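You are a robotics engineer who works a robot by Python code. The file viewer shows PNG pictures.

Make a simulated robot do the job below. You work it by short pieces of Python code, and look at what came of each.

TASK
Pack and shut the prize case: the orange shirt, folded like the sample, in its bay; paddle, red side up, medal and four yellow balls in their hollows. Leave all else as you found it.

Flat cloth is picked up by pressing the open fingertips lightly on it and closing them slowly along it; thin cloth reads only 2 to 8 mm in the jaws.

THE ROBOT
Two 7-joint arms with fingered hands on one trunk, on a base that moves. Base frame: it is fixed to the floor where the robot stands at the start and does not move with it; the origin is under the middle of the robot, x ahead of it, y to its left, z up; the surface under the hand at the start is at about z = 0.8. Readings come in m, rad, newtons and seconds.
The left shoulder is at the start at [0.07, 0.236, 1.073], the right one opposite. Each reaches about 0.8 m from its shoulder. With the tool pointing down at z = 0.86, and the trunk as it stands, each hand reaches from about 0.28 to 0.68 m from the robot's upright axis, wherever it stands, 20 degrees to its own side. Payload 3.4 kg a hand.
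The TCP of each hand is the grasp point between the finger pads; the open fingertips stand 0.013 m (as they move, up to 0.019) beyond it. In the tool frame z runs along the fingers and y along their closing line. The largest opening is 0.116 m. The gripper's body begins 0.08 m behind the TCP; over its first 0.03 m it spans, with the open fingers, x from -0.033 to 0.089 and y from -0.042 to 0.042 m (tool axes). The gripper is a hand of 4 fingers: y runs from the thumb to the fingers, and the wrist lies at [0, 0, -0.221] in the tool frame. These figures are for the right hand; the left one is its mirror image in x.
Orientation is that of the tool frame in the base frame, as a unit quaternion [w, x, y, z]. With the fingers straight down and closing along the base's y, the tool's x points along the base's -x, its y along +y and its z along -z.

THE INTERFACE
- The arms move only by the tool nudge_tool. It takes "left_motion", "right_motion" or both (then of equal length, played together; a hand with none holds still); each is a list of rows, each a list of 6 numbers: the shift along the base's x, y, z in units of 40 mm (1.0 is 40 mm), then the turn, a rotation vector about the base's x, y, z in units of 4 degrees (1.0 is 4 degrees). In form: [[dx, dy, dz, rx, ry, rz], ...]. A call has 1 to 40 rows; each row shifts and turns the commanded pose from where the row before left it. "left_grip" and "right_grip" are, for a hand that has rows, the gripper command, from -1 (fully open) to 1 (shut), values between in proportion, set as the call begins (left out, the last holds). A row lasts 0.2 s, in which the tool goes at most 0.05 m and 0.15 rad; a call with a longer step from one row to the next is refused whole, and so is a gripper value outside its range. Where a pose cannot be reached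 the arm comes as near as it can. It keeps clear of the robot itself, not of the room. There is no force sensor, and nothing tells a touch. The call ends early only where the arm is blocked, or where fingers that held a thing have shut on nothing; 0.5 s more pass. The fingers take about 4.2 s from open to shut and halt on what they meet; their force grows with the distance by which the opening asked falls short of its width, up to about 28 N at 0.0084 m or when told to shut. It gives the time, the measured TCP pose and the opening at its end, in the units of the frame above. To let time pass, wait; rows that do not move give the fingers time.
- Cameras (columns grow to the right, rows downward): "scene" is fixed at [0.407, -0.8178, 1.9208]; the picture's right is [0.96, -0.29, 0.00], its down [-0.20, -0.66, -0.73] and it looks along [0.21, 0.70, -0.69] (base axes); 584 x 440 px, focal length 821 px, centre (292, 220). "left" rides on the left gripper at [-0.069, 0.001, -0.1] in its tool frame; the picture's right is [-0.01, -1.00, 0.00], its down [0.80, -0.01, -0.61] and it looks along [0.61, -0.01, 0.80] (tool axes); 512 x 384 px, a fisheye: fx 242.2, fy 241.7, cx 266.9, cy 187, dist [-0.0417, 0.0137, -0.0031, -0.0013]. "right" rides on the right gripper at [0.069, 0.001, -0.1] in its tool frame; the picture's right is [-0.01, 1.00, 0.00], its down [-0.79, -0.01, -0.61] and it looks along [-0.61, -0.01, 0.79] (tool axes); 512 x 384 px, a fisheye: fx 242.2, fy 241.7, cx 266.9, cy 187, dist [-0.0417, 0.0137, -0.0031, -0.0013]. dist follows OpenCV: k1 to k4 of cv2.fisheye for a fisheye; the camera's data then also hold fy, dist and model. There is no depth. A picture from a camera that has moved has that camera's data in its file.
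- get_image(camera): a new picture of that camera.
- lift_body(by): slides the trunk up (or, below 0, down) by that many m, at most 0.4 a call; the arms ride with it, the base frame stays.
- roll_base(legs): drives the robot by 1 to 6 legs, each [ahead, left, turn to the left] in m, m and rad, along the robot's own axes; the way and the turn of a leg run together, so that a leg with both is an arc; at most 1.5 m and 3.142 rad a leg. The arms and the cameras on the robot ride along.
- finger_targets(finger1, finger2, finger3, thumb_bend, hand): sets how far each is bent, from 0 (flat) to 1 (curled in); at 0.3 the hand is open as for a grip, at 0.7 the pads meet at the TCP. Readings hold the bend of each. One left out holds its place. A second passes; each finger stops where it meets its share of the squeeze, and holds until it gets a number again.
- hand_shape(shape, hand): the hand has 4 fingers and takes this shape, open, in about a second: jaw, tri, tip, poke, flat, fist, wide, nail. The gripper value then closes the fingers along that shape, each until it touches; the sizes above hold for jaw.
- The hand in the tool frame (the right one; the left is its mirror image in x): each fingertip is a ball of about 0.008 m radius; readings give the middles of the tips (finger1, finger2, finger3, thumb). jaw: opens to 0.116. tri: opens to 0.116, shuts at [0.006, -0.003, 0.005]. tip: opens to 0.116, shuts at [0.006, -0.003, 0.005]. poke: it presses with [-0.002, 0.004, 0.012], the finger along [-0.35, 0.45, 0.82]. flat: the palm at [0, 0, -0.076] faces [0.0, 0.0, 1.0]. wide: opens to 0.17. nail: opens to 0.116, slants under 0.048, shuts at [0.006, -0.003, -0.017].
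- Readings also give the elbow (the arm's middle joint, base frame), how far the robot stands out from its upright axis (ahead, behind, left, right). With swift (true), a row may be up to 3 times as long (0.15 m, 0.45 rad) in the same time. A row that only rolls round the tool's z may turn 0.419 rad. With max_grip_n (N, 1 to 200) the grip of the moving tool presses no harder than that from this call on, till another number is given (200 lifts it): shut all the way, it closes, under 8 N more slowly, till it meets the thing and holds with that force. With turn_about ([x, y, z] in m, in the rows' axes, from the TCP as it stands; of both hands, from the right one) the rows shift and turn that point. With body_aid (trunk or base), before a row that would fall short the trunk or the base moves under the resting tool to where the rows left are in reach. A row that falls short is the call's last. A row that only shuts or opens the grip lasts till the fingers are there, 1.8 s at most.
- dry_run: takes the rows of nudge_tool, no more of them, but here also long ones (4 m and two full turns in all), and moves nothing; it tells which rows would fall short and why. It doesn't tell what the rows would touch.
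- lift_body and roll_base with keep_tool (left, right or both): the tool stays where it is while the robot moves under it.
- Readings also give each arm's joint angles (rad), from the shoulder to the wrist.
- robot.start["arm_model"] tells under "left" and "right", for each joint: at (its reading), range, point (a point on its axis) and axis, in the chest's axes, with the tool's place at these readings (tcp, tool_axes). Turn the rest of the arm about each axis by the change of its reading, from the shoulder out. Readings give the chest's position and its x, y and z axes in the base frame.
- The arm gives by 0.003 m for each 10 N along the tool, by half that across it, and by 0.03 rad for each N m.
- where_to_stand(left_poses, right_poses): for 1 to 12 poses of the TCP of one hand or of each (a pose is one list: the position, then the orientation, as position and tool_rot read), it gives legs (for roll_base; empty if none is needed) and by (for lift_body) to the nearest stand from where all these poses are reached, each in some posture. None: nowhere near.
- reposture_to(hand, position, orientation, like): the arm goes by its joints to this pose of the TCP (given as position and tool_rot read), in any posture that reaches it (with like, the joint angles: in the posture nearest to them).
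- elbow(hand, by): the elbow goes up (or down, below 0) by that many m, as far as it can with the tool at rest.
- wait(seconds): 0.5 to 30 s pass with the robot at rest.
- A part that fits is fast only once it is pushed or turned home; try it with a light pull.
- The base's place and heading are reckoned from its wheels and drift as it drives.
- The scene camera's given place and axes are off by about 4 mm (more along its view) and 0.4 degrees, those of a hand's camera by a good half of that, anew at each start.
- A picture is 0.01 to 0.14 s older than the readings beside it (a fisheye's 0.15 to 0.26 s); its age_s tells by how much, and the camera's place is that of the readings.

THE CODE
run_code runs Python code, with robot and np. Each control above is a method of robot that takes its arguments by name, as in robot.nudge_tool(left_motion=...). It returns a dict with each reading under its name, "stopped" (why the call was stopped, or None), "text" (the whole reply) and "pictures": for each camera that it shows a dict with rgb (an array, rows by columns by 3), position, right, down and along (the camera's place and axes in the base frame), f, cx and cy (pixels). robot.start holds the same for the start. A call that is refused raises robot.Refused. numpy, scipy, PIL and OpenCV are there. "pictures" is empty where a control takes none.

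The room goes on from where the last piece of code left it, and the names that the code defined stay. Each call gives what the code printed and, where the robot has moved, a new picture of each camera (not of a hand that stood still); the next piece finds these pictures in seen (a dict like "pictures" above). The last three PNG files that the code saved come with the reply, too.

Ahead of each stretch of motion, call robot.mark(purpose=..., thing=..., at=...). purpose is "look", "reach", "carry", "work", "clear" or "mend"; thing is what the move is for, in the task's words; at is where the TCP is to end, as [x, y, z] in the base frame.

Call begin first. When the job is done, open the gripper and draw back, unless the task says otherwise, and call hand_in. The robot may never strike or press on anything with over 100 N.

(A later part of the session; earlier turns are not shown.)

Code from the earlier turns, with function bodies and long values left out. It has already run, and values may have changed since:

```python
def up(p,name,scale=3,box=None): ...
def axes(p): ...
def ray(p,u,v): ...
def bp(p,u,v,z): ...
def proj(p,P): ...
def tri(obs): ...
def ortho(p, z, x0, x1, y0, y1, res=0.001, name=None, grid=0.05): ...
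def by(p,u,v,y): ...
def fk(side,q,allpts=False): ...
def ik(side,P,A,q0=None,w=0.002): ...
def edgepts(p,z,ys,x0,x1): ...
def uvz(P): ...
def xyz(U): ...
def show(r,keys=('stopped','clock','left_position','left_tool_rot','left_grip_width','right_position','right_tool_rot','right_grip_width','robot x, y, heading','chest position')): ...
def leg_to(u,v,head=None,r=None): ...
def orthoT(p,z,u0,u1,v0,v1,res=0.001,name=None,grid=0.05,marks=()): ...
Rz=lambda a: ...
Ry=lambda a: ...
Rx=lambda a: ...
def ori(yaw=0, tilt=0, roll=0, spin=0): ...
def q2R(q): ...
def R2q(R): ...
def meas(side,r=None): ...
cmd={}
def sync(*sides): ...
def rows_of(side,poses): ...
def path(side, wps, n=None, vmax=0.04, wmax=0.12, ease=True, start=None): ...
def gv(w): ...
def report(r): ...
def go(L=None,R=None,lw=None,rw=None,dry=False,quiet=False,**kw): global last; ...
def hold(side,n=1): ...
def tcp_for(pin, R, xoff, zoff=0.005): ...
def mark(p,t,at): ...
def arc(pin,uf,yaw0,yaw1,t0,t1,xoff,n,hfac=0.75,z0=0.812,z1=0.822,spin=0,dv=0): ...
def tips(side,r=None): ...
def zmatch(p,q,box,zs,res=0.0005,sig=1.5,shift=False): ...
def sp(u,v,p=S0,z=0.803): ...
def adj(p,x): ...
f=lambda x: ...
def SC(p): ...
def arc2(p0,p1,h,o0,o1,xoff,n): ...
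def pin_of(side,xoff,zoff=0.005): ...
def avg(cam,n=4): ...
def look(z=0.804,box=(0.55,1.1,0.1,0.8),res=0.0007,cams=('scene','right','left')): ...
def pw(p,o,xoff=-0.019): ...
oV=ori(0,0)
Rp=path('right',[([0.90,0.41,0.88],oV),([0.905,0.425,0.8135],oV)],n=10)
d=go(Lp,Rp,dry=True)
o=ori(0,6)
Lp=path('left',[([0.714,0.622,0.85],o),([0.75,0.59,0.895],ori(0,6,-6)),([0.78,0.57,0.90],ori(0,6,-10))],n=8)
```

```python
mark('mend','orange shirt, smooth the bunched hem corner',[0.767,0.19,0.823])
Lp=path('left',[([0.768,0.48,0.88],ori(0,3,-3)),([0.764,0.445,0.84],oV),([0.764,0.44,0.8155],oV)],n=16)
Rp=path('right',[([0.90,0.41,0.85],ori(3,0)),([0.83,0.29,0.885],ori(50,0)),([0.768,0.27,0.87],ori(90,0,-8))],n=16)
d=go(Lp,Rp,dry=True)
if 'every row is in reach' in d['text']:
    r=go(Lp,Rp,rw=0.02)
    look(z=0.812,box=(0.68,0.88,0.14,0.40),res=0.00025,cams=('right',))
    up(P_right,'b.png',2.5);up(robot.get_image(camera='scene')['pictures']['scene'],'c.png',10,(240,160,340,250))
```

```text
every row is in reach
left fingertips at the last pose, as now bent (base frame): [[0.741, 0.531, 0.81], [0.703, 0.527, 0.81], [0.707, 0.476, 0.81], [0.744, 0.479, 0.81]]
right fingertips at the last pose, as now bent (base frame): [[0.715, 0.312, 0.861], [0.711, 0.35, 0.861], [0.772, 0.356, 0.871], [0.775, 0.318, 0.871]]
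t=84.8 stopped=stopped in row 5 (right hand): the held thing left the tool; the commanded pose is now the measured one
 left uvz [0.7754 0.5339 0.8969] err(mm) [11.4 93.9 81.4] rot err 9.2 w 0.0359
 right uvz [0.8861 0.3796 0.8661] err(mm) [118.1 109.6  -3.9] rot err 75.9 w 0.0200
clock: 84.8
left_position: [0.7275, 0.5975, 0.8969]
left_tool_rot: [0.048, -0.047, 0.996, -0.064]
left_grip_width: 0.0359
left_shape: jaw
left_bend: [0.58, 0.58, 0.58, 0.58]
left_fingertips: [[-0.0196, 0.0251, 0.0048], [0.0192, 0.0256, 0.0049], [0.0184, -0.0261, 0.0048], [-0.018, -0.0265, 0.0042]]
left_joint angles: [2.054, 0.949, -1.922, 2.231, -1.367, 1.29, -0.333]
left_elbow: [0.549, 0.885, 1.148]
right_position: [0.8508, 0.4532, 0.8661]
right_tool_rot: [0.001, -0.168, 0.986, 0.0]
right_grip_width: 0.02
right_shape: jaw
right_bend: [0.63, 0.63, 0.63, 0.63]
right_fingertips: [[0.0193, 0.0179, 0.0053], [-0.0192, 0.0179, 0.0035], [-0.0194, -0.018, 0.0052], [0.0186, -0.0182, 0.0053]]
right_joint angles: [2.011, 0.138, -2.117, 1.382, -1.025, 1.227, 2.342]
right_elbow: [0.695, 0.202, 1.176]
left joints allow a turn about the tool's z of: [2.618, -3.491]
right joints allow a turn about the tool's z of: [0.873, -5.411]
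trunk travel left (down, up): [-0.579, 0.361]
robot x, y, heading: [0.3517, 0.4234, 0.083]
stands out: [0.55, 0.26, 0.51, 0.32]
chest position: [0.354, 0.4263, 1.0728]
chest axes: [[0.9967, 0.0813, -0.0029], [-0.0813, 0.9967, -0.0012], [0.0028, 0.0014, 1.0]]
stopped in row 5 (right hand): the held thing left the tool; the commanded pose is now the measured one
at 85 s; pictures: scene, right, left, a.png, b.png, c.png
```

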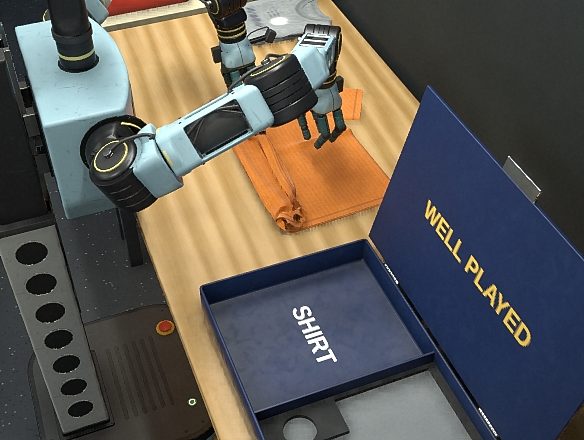

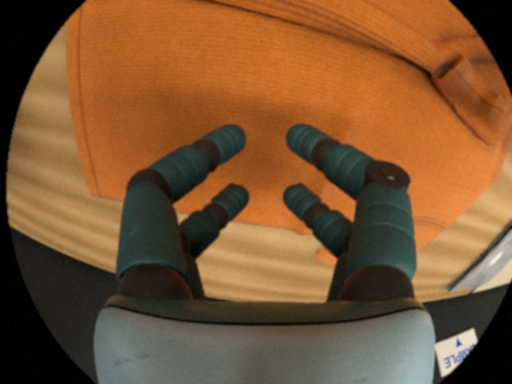

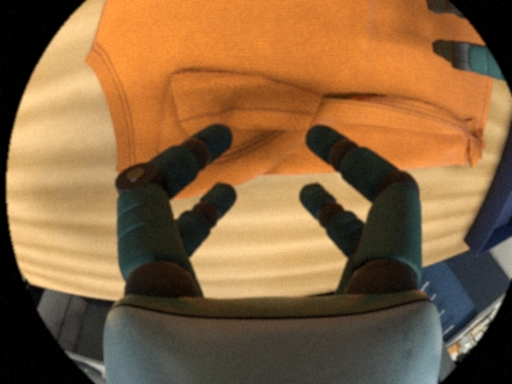

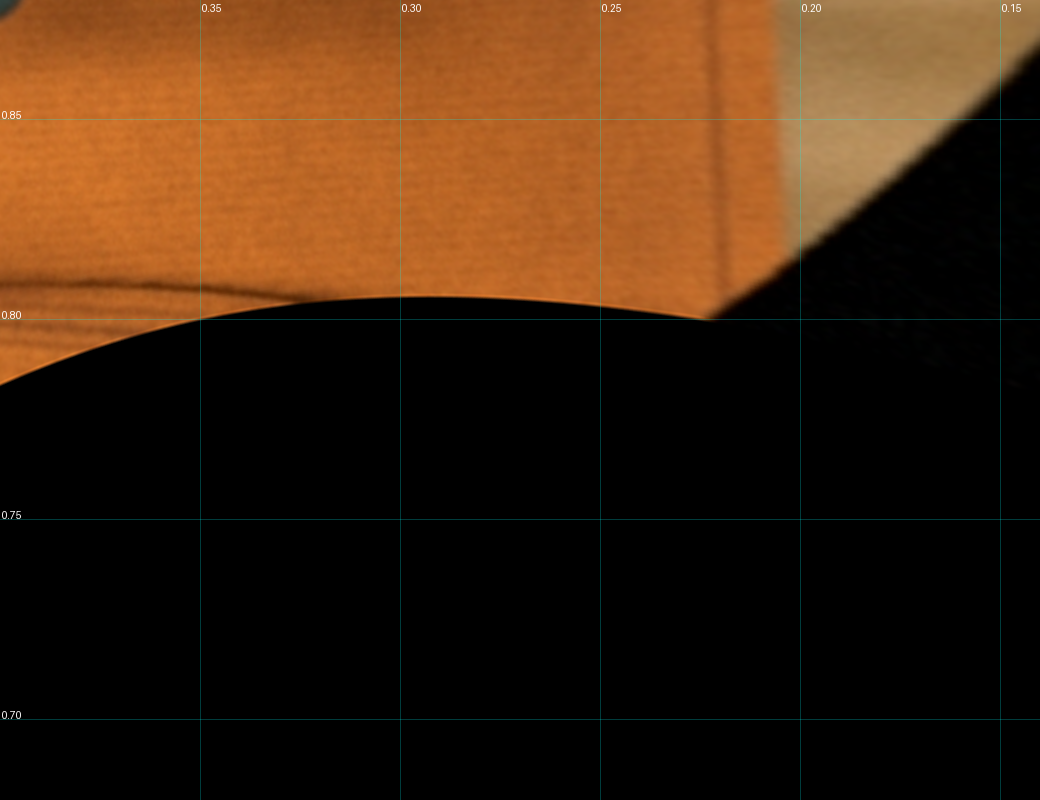

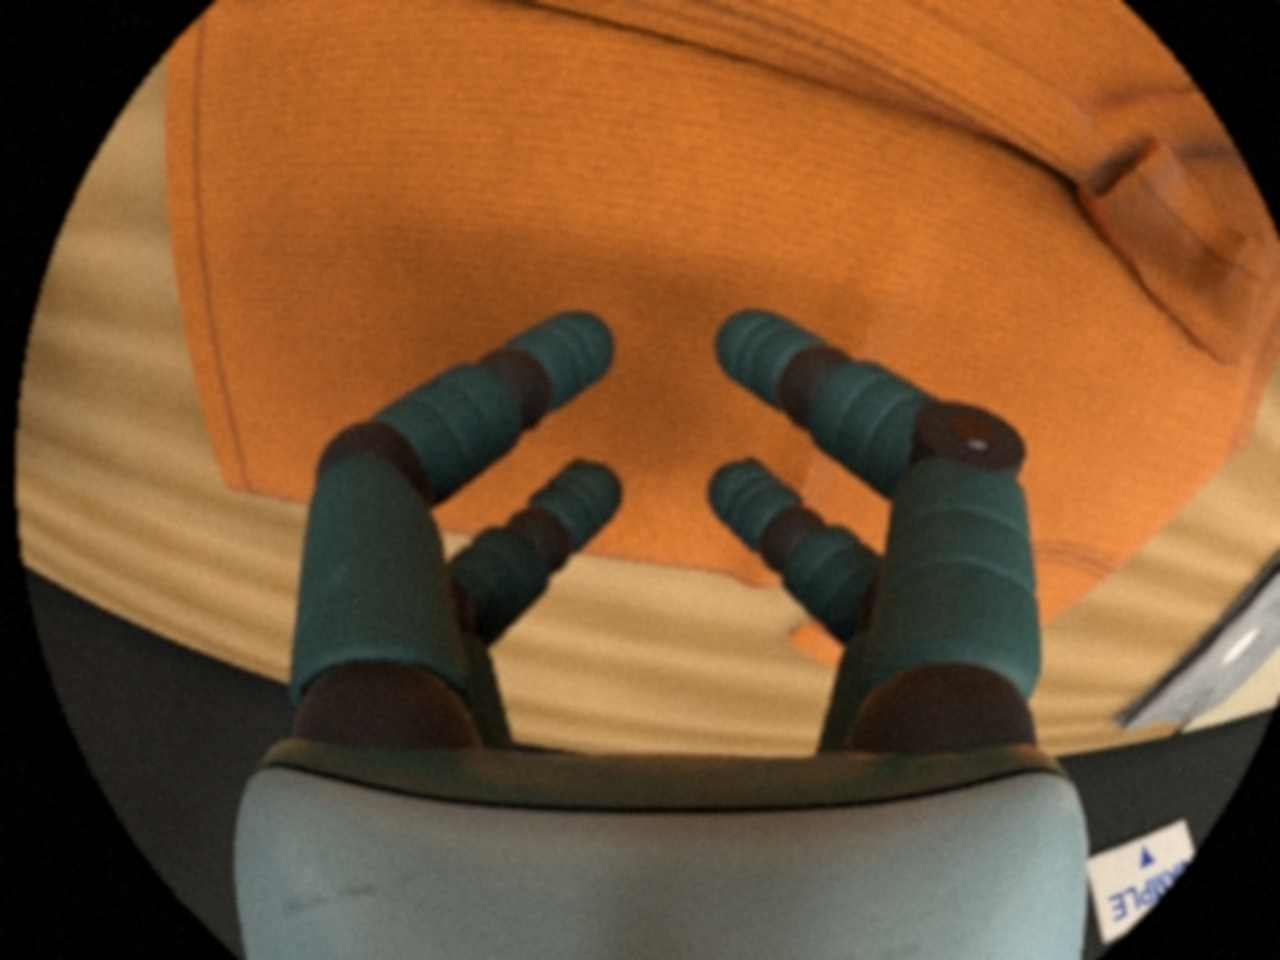

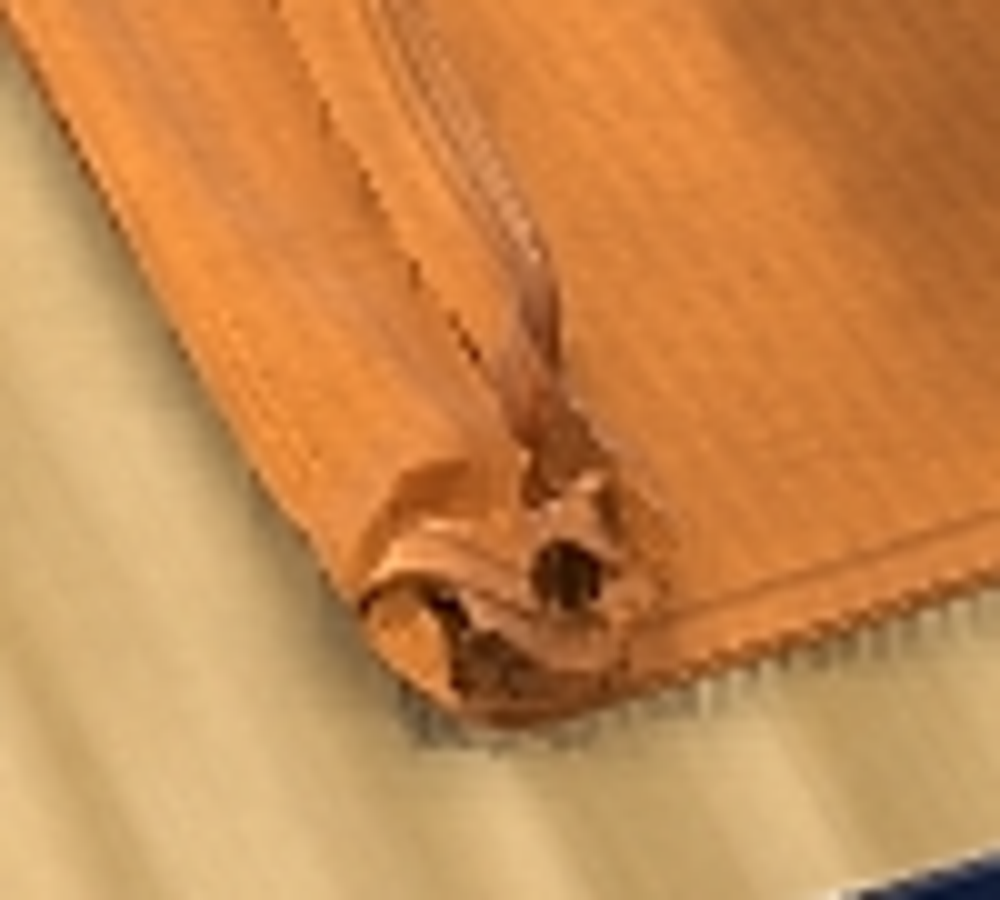

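```python
_go=go
def go(*a,**k):
    r=_go(*a,**k)
    if not k.get('dry') and r['stopped']: sync()
    return r
sync()
Lp=path('left',[([0.768,0.48,0.88],ori(0,3,-3)),([0.764,0.445,0.84],oV),([0.764,0.44,0.8155],oV)],n=15)
Rp=path('right',[([0.83,0.29,0.885],ori(50,0)),([0.768,0.27,0.87],ori(90,0,-8))],n=15)
r=go(Lp,Rp)
look(z=0.812,box=(0.68,0.88,0.14,0.40),res=0.00025,cams=('right',))
up(P_right,'b.png',2.5)
```

```text
t=88.3 stopped=None
 left uvz [0.7636 0.4385 0.8174] err(mm) [-0.4 -1.5  1.9] rot err 0.2 w 0.0361
 right uvz [0.7674 0.2682 0.8703] err(mm) [-0.6 -1.8  0.3] rot err 0.3 w 0.0202
at 88 s; pictures: scene, right, left, a.png, b.png
```

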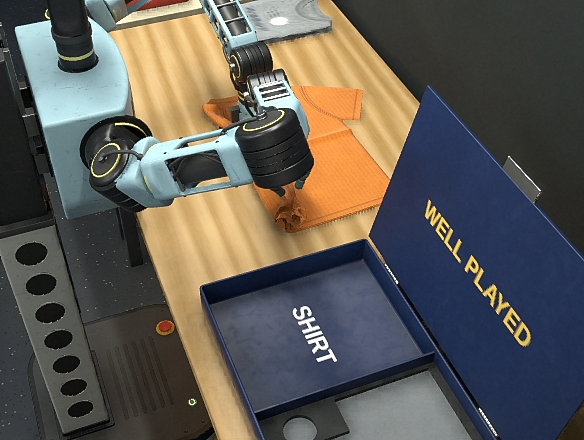

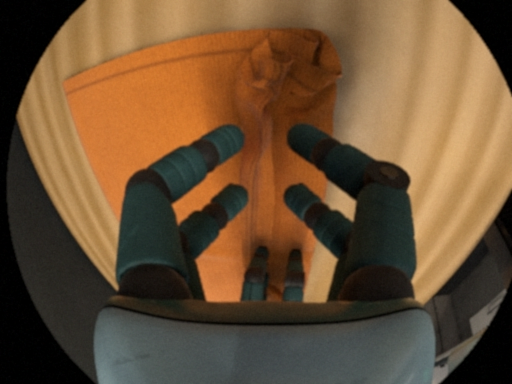

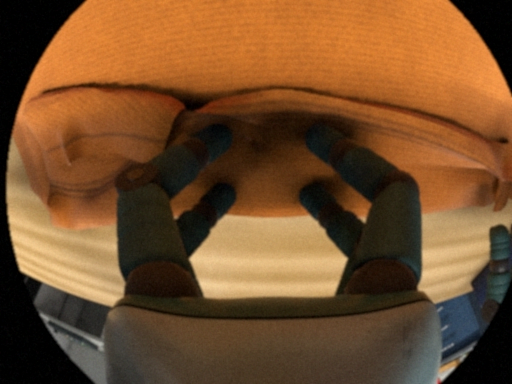

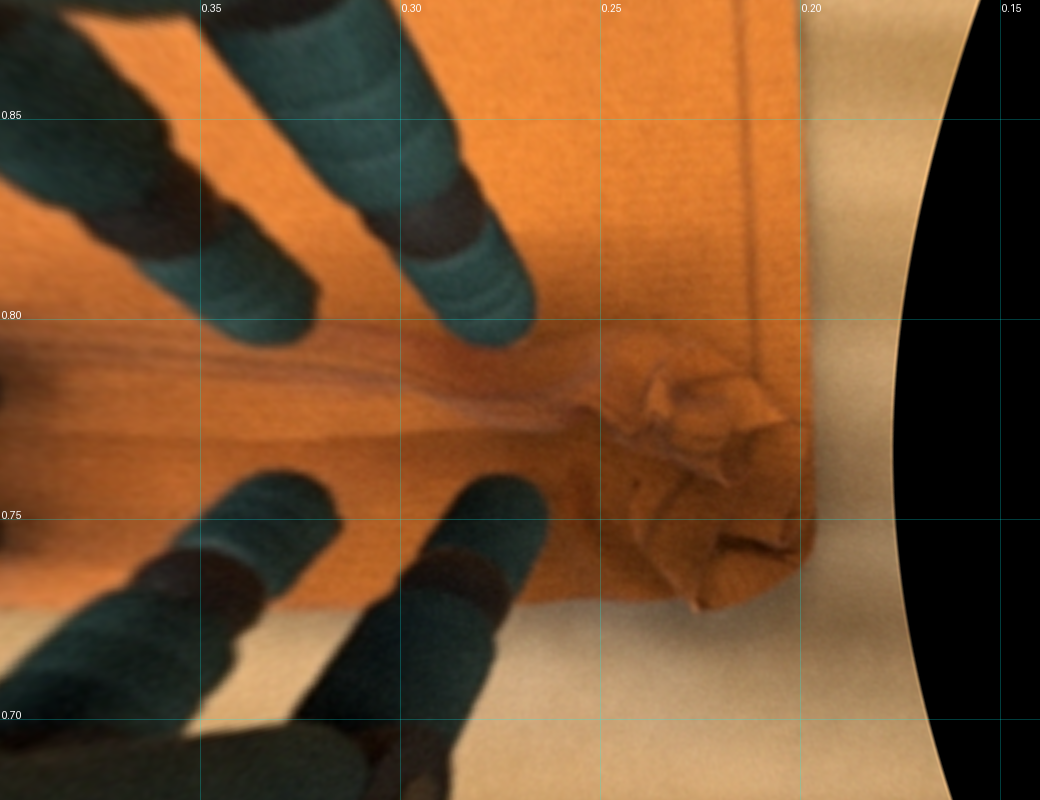

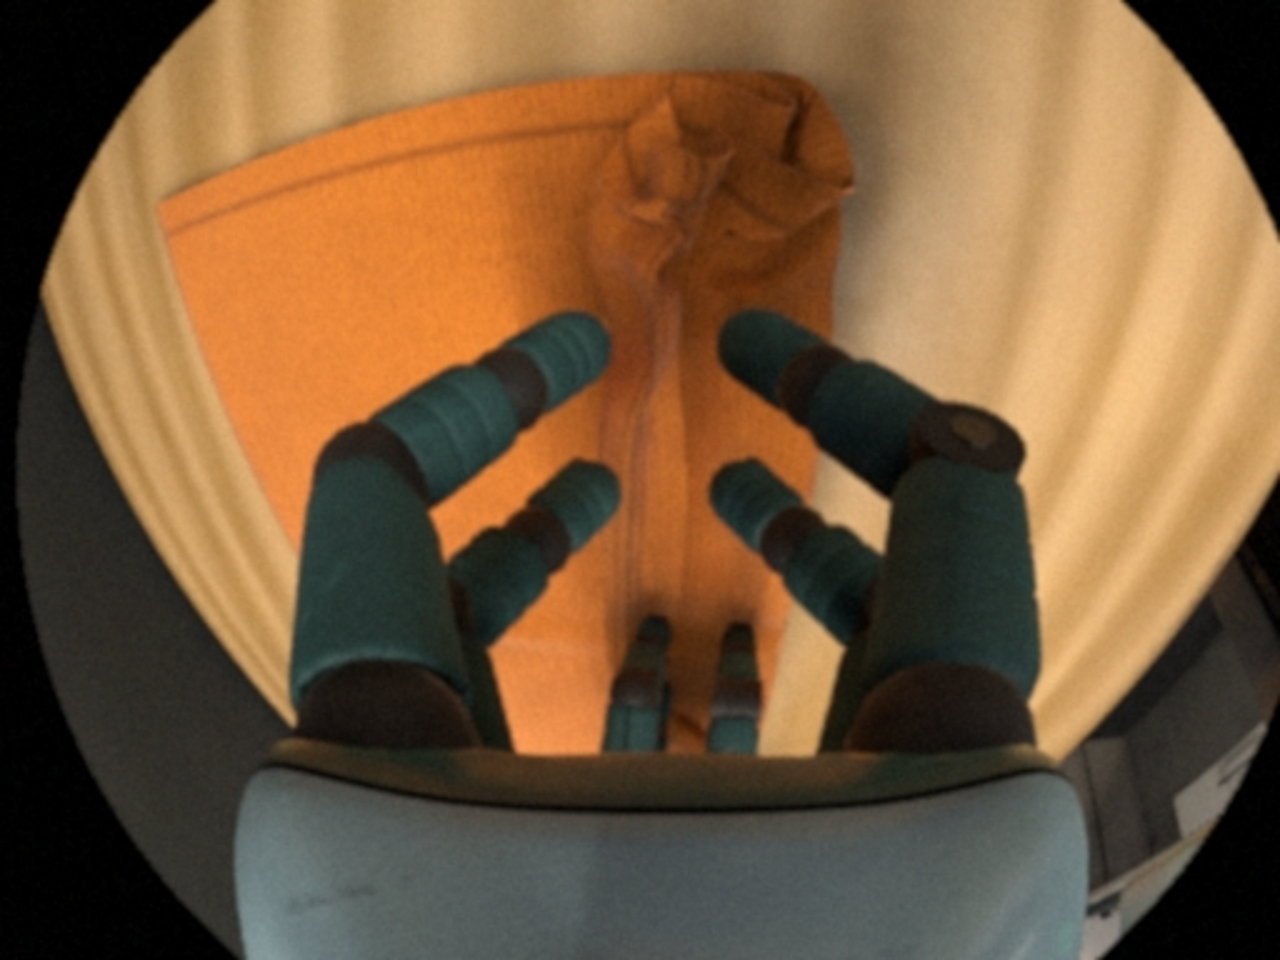

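```python
o=ori(90,5)
Rp=path('right',[([0.760,0.292,0.835],o),([0.760,0.284,0.8225],o),([0.768,0.24,0.822],o),([0.782,0.19,0.822],o),([0.786,0.172,0.823],o),([0.786,0.168,0.845],o)],n=24,vmax=0.012)
d=go(None,Rp,dry=True)
if 'every row is in reach' in d['text']:
    r=go(None,Rp)
    look(z=0.808,box=(0.68,0.88,0.12,0.40),res=0.00025,cams=('right',))
    up(P_right,'b.png',2.5);up(robot.get_image(camera='left')['pictures']['left'],'c.png',5,(330,80,512,260))
```

```text
every row is in reach
right fingertips at the last pose, as now bent (base frame): [[0.752, 0.212, 0.838], [0.749, 0.25, 0.843], [0.785, 0.253, 0.842], [0.788, 0.215, 0.838]]
t=93.5 stopped=None
 left uvz [0.7636 0.4383 0.8176] err(mm) [-0.4 -1.7  2.1] rot err 0.2 w 0.0354
 right uvz [0.7855 0.1658 0.8449] err(mm) [-0.5 -2.2 -0.1] rot err 0.2 w 0.0202
at 94 s; pictures: scene, right, a.png, b.png, c.png
```

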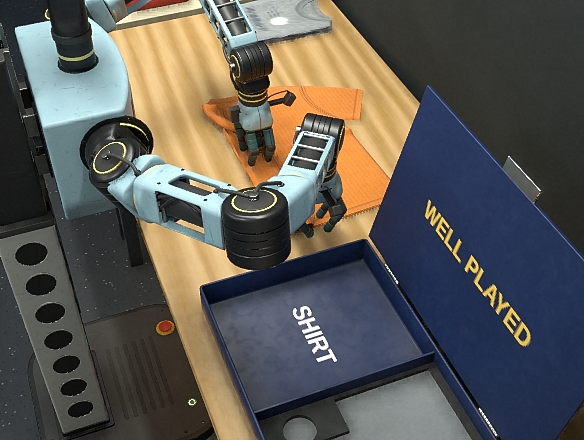

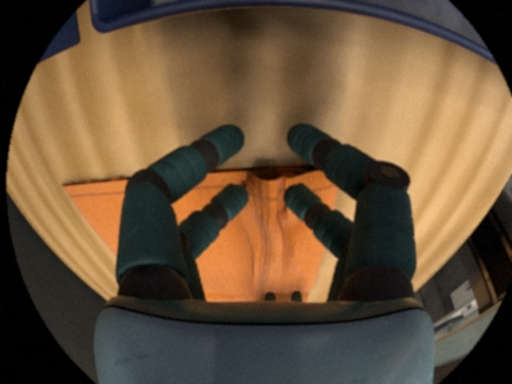

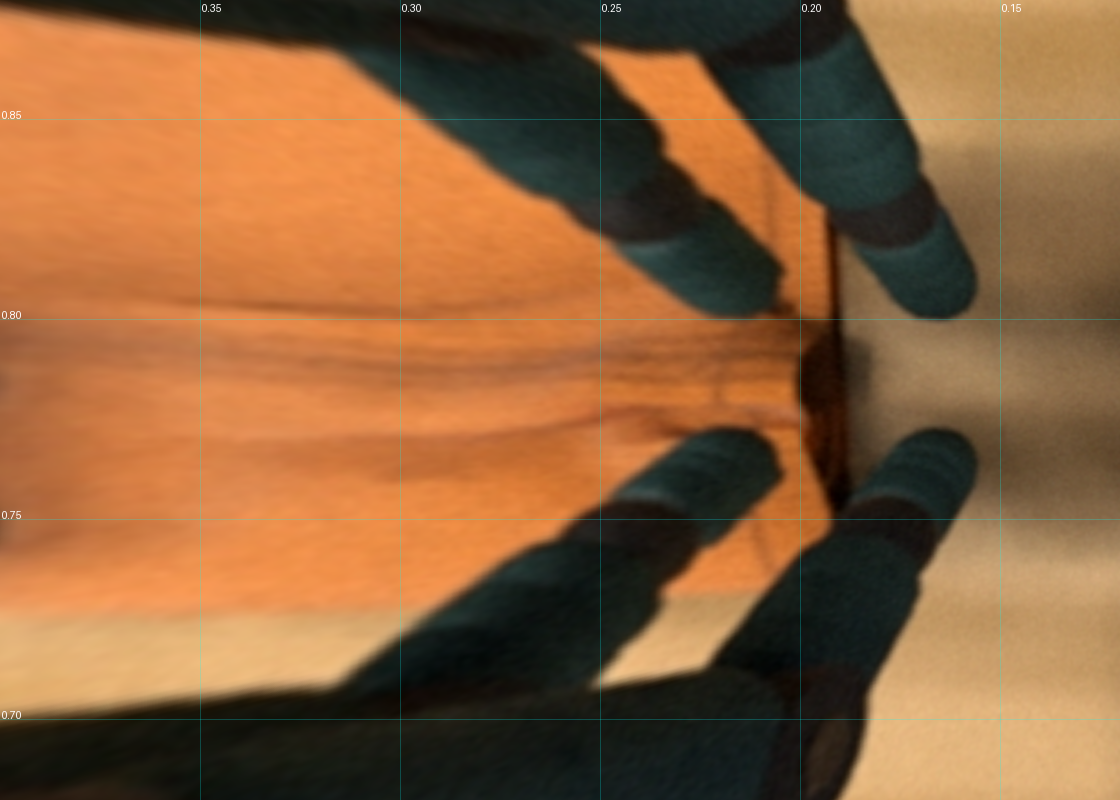

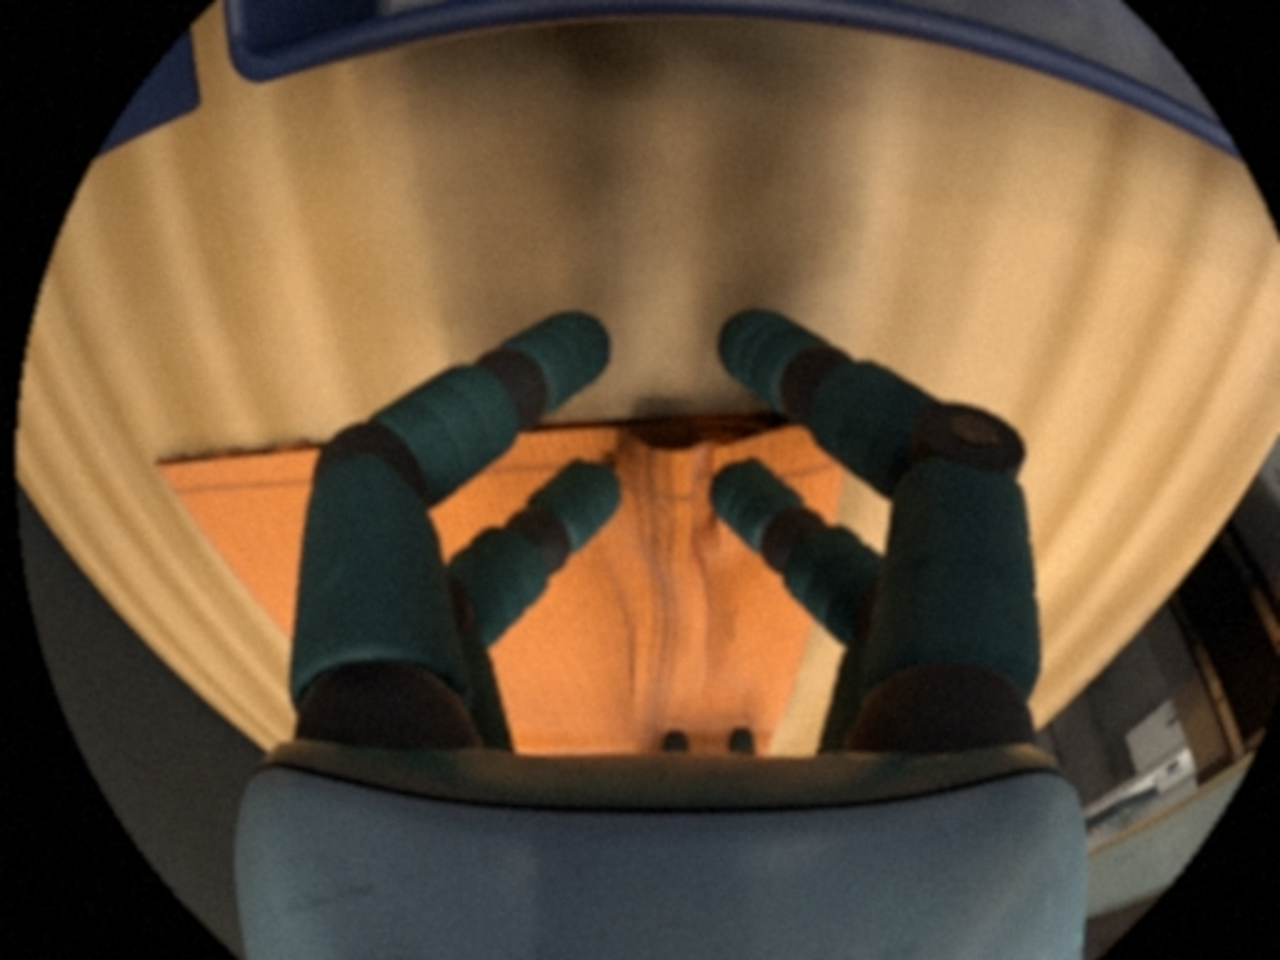

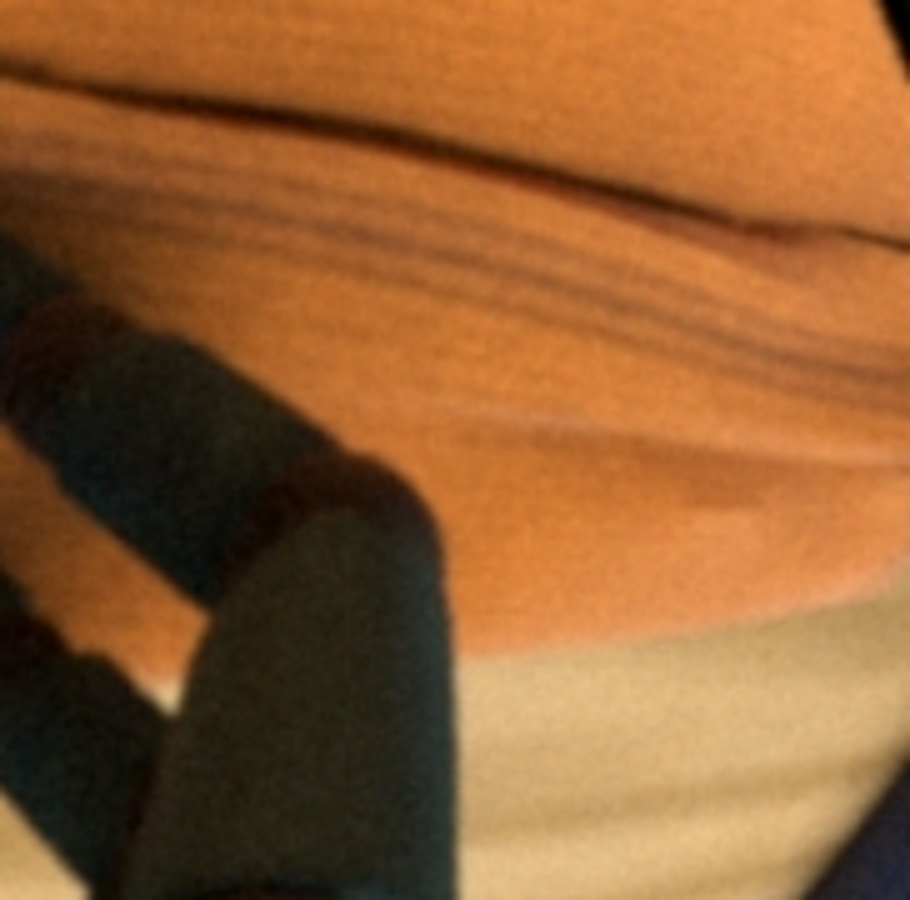

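```python
Sx=SC(seen['scene'])
def bv(p,a,b,v):
    o,d=ray(p,a,b);o=uvz(o);d=uvz(d);return o+d*(v-o[1])/d[1]
for a,b in [(66,218),(100,212),(45,237),(48,300)]: print((a,b),bv(Sx,a,b,0.24),bv(Sx,a,b,0.33))
sync('right')
mark('reach','orange shirt, far sleeve and hem corner',[1.03,0.552,0.815])
Lp=path('left',[([0.766,0.445,0.86],ori(2,0)),([0.87,0.53,0.93],ori(30,0)),([0.985,0.555,0.915],ori(60,0))],n=14)
Rp=path('right',[([0.82,0.19,0.885],ori(91,2)),([0.93,0.23,0.90],ori(93,0))],n=14)
d=go(Lp,Rp,dry=True)
if 'every row is in reach' in d['text']:
    r=go(Lp,Rp,lw=0.04,rw=0.04)
    look(z=0.804,box=(0.66,1.12,0.14,0.74),res=0.0005)
```

```text
(66, 218) [0.3524 0.24   0.9427] [0.3537 0.33   0.8621]
(100, 212) [0.4103 0.24   0.9365] [0.4164 0.33   0.8554]
(45, 237) [0.3103 0.24   0.9122] [0.3081 0.33   0.8291]
(48, 300) [0.2834 0.24   0.7569] [0.279 0.33  0.661]
every row is in reach
left fingertips at the last pose, as now bent (base frame): [[0.918, 0.664, 0.911], [0.902, 0.63, 0.911], [0.949, 0.608, 0.91], [0.966, 0.642, 0.91]]
right fingertips at the last pose, as now bent (base frame): [[0.892, 0.287, 0.895], [0.887, 0.325, 0.896], [0.922, 0.33, 0.895], [0.928, 0.292, 0.896]]
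t=97.9 stopped=None
 left uvz [0.9846 0.5544 0.9149] err(mm) [-0.4 -0.6 -0.1] rot err 0.3 w 0.0400
 right uvz [0.9304 0.2309 0.9002] err(mm) [0.4 0.9 0.2] rot err 0.1 w 0.0398
at 98 s; pictures: scene, right, left, a.png, b.png, c.png
```

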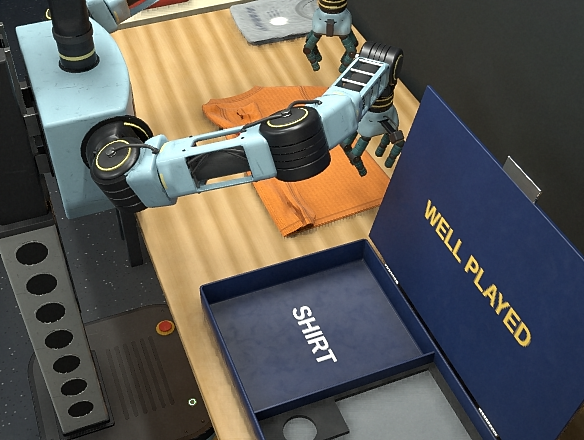

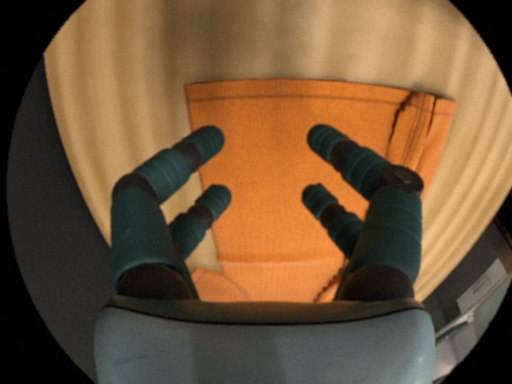

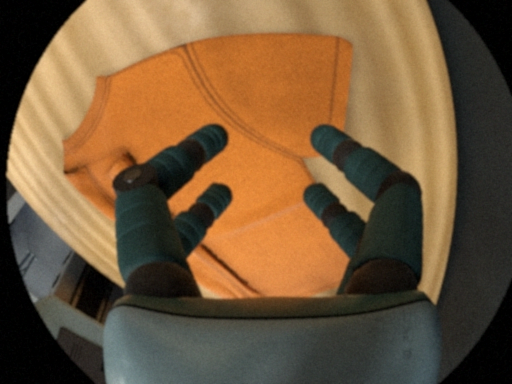

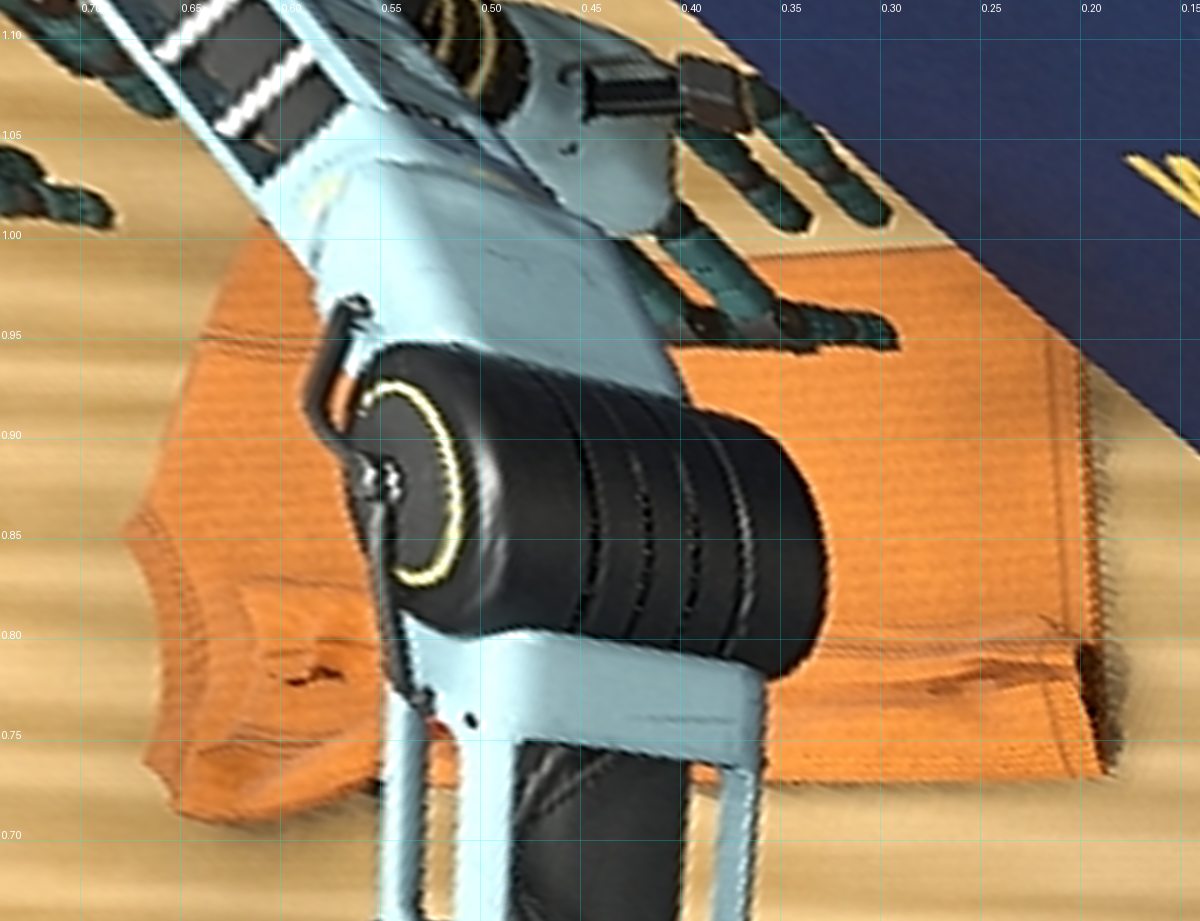

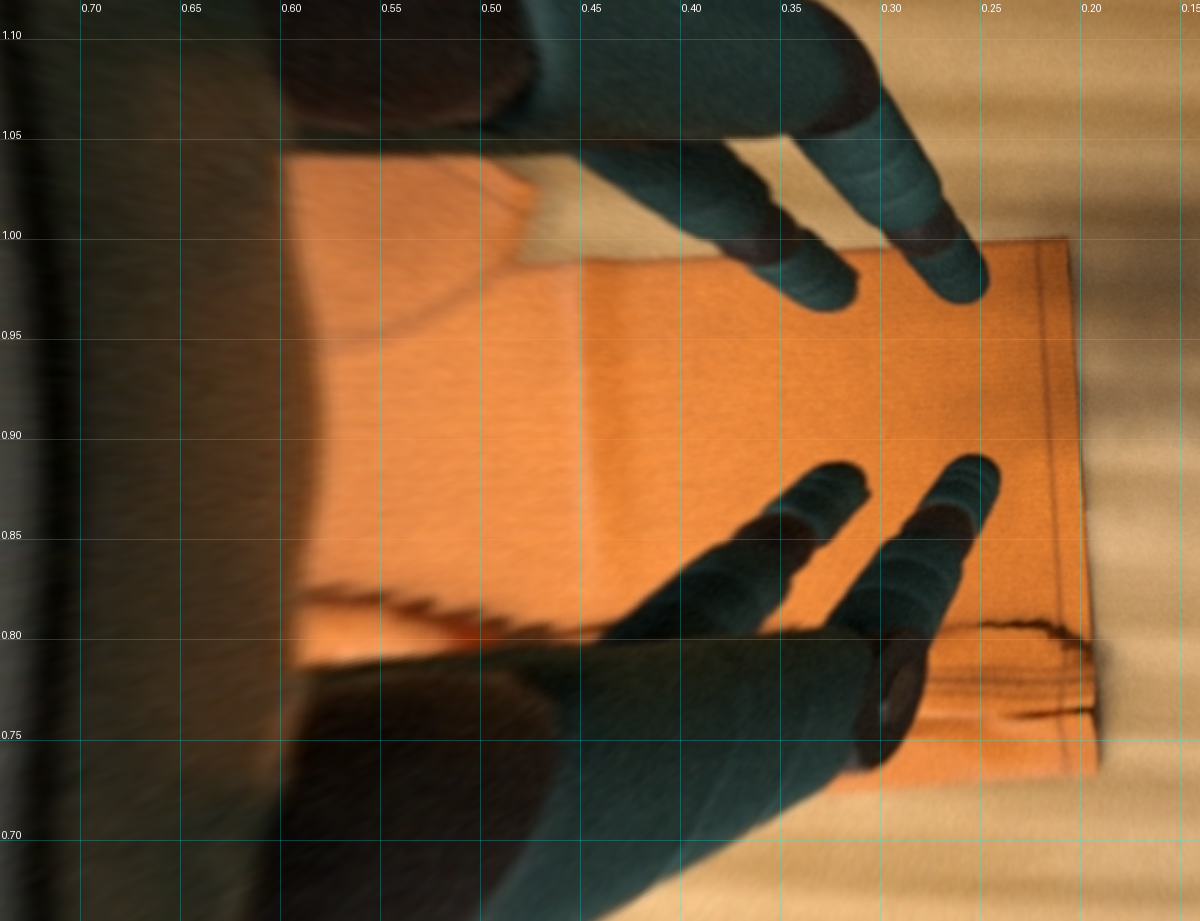

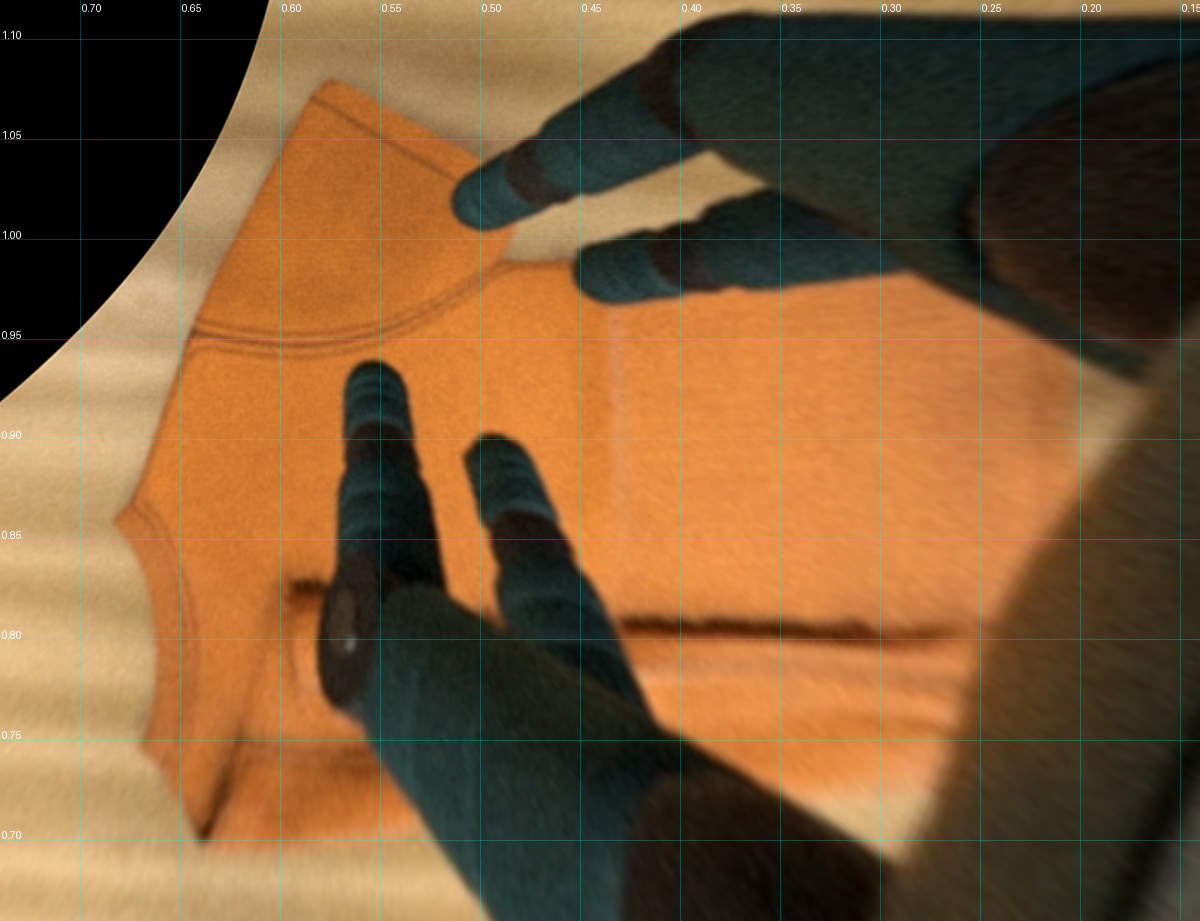

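```python
lg=leg_to(0.427,0.39);print(lg)
last=robot.roll_base(legs=[lg]);sync();report(last)
oL=ori(62,0);oR=ori(93,0)
Lp=path('left',[([1.039,0.5544,0.85],oL),([1.039,0.5544,0.8135],oL)],n=9)
Rp=path('right',[([0.973,0.233,0.85],oR),([0.973,0.233,0.814],oR)],n=9)
r=go(Lp,Rp,lw=0.031,rw=0.031)
print(tips('left'),tips('right'),sep='\n')
orthoT(robot.get_image(camera='left')['pictures']['left'],0.803,0.94,1.12,0.45,0.65,0.0003,'a.png',0.02,marks=tips('left'))
orthoT(robot.get_image(camera='right')['pictures']['right'],0.803,0.88,1.06,0.15,0.35,0.0003,'b.png',0.02,marks=tips('right'));
```

```text
[0.040763663014324825, -0.002115074295989463, 0.0016484687217249716]
t=99.5 stopped=None
 left uvz [1.0237 0.5526 0.9154] err(mm) [0. 0. 0.] rot err 0.0 w 0.0400
 right uvz [0.9695 0.2288 0.9009] err(mm) [0. 0. 0.] rot err 0.0 w 0.0398
t=101.9 stopped=None
 left uvz [1.0396 0.5544 0.8154] err(mm) [ 0.6 -0.   1.9] rot err 0.3 w 0.0306
 right uvz [0.9733 0.2331 0.8152] err(mm) [0.3 0.1 1.2] rot err 0.2 w 0.0297
[[1.027  0.5827 0.8098]
 [1.009  0.5489 0.81  ]
 [1.0513 0.5268 0.8102]
 [1.0693 0.5601 0.8099]]
[[0.9517 0.2129 0.812 ]
 [0.9492 0.2509 0.8102]
 [0.9962 0.2532 0.8101]
 [0.998  0.2149 0.8095]]
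at 102 s; pictures: scene, right, left, a.png, b.png
```

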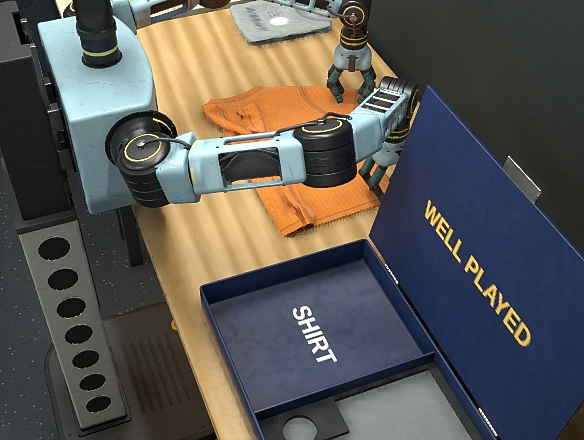

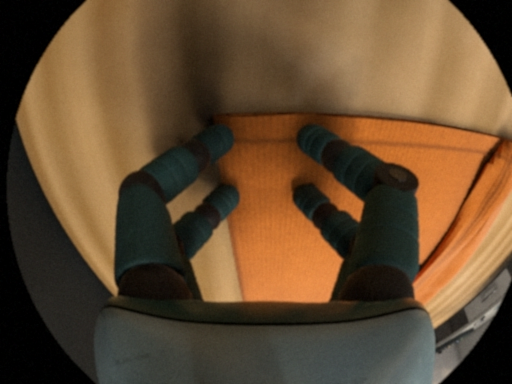

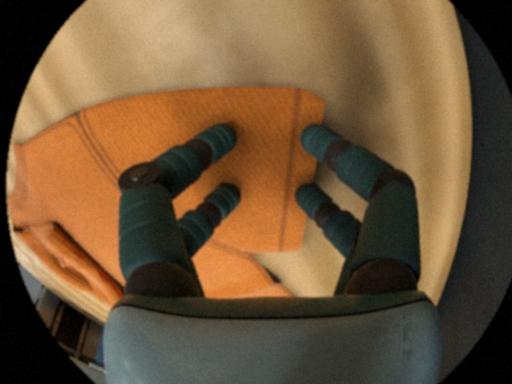

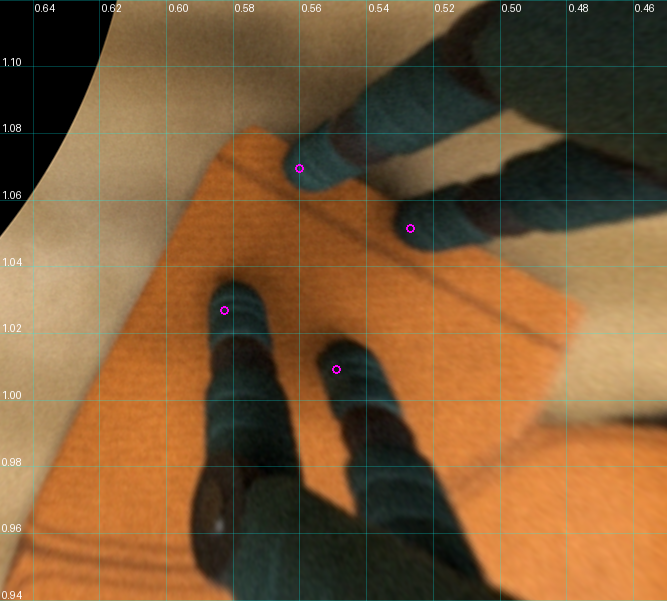

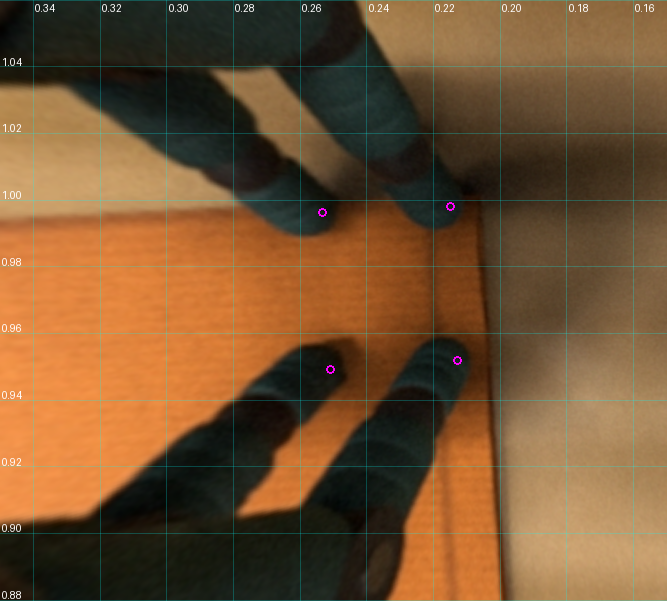

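```python
nL=np.array([0.884,-0.468,0]);nR=np.array([1,0.05,0])
PL=cmd['left'][0];PR=cmd['right'][0]+[0,0,-0.0005]
Lp=[(PL-nL*0.013*min(k/6,1),oL) for k in range(1,9)]
Rp=[(PR-nR*0.013*min(k/6,1),oR) for k in range(1,9)]
r=go(Lp,Rp,lw=0,rw=0)
print(r['left_fingertips'],r['right_fingertips'])
up(robot.get_image(camera='right')['pictures']['right'],'a.png',4,(130,60,410,300));up(robot.get_image(camera='left')['pictures']['left'],'b.png',4,(130,60,410,300))
```

```text
t=104.2 stopped=None
 left uvz [1.0275 0.5598 0.8164] err(mm) [ 0.  -0.7  2.9] rot err 0.2 w 0.0000
 right uvz [0.9614 0.2325 0.8165] err(mm) [1.4 0.2 3. ] rot err 0.3 w 0.0000
[[-0.0189, 0.007, 0.0051], [0.0192, 0.0058, 0.0058], [0.0193, -0.0096, 0.0056], [-0.0194, -0.008, 0.0045]] [[0.019, 0.009, 0.005], [-0.0188, 0.0075, 0.0056], [-0.0188, -0.0068, 0.0061], [0.0193, -0.0059, 0.0058]]
at 105 s; pictures: scene, right, left, a.png, b.png
```

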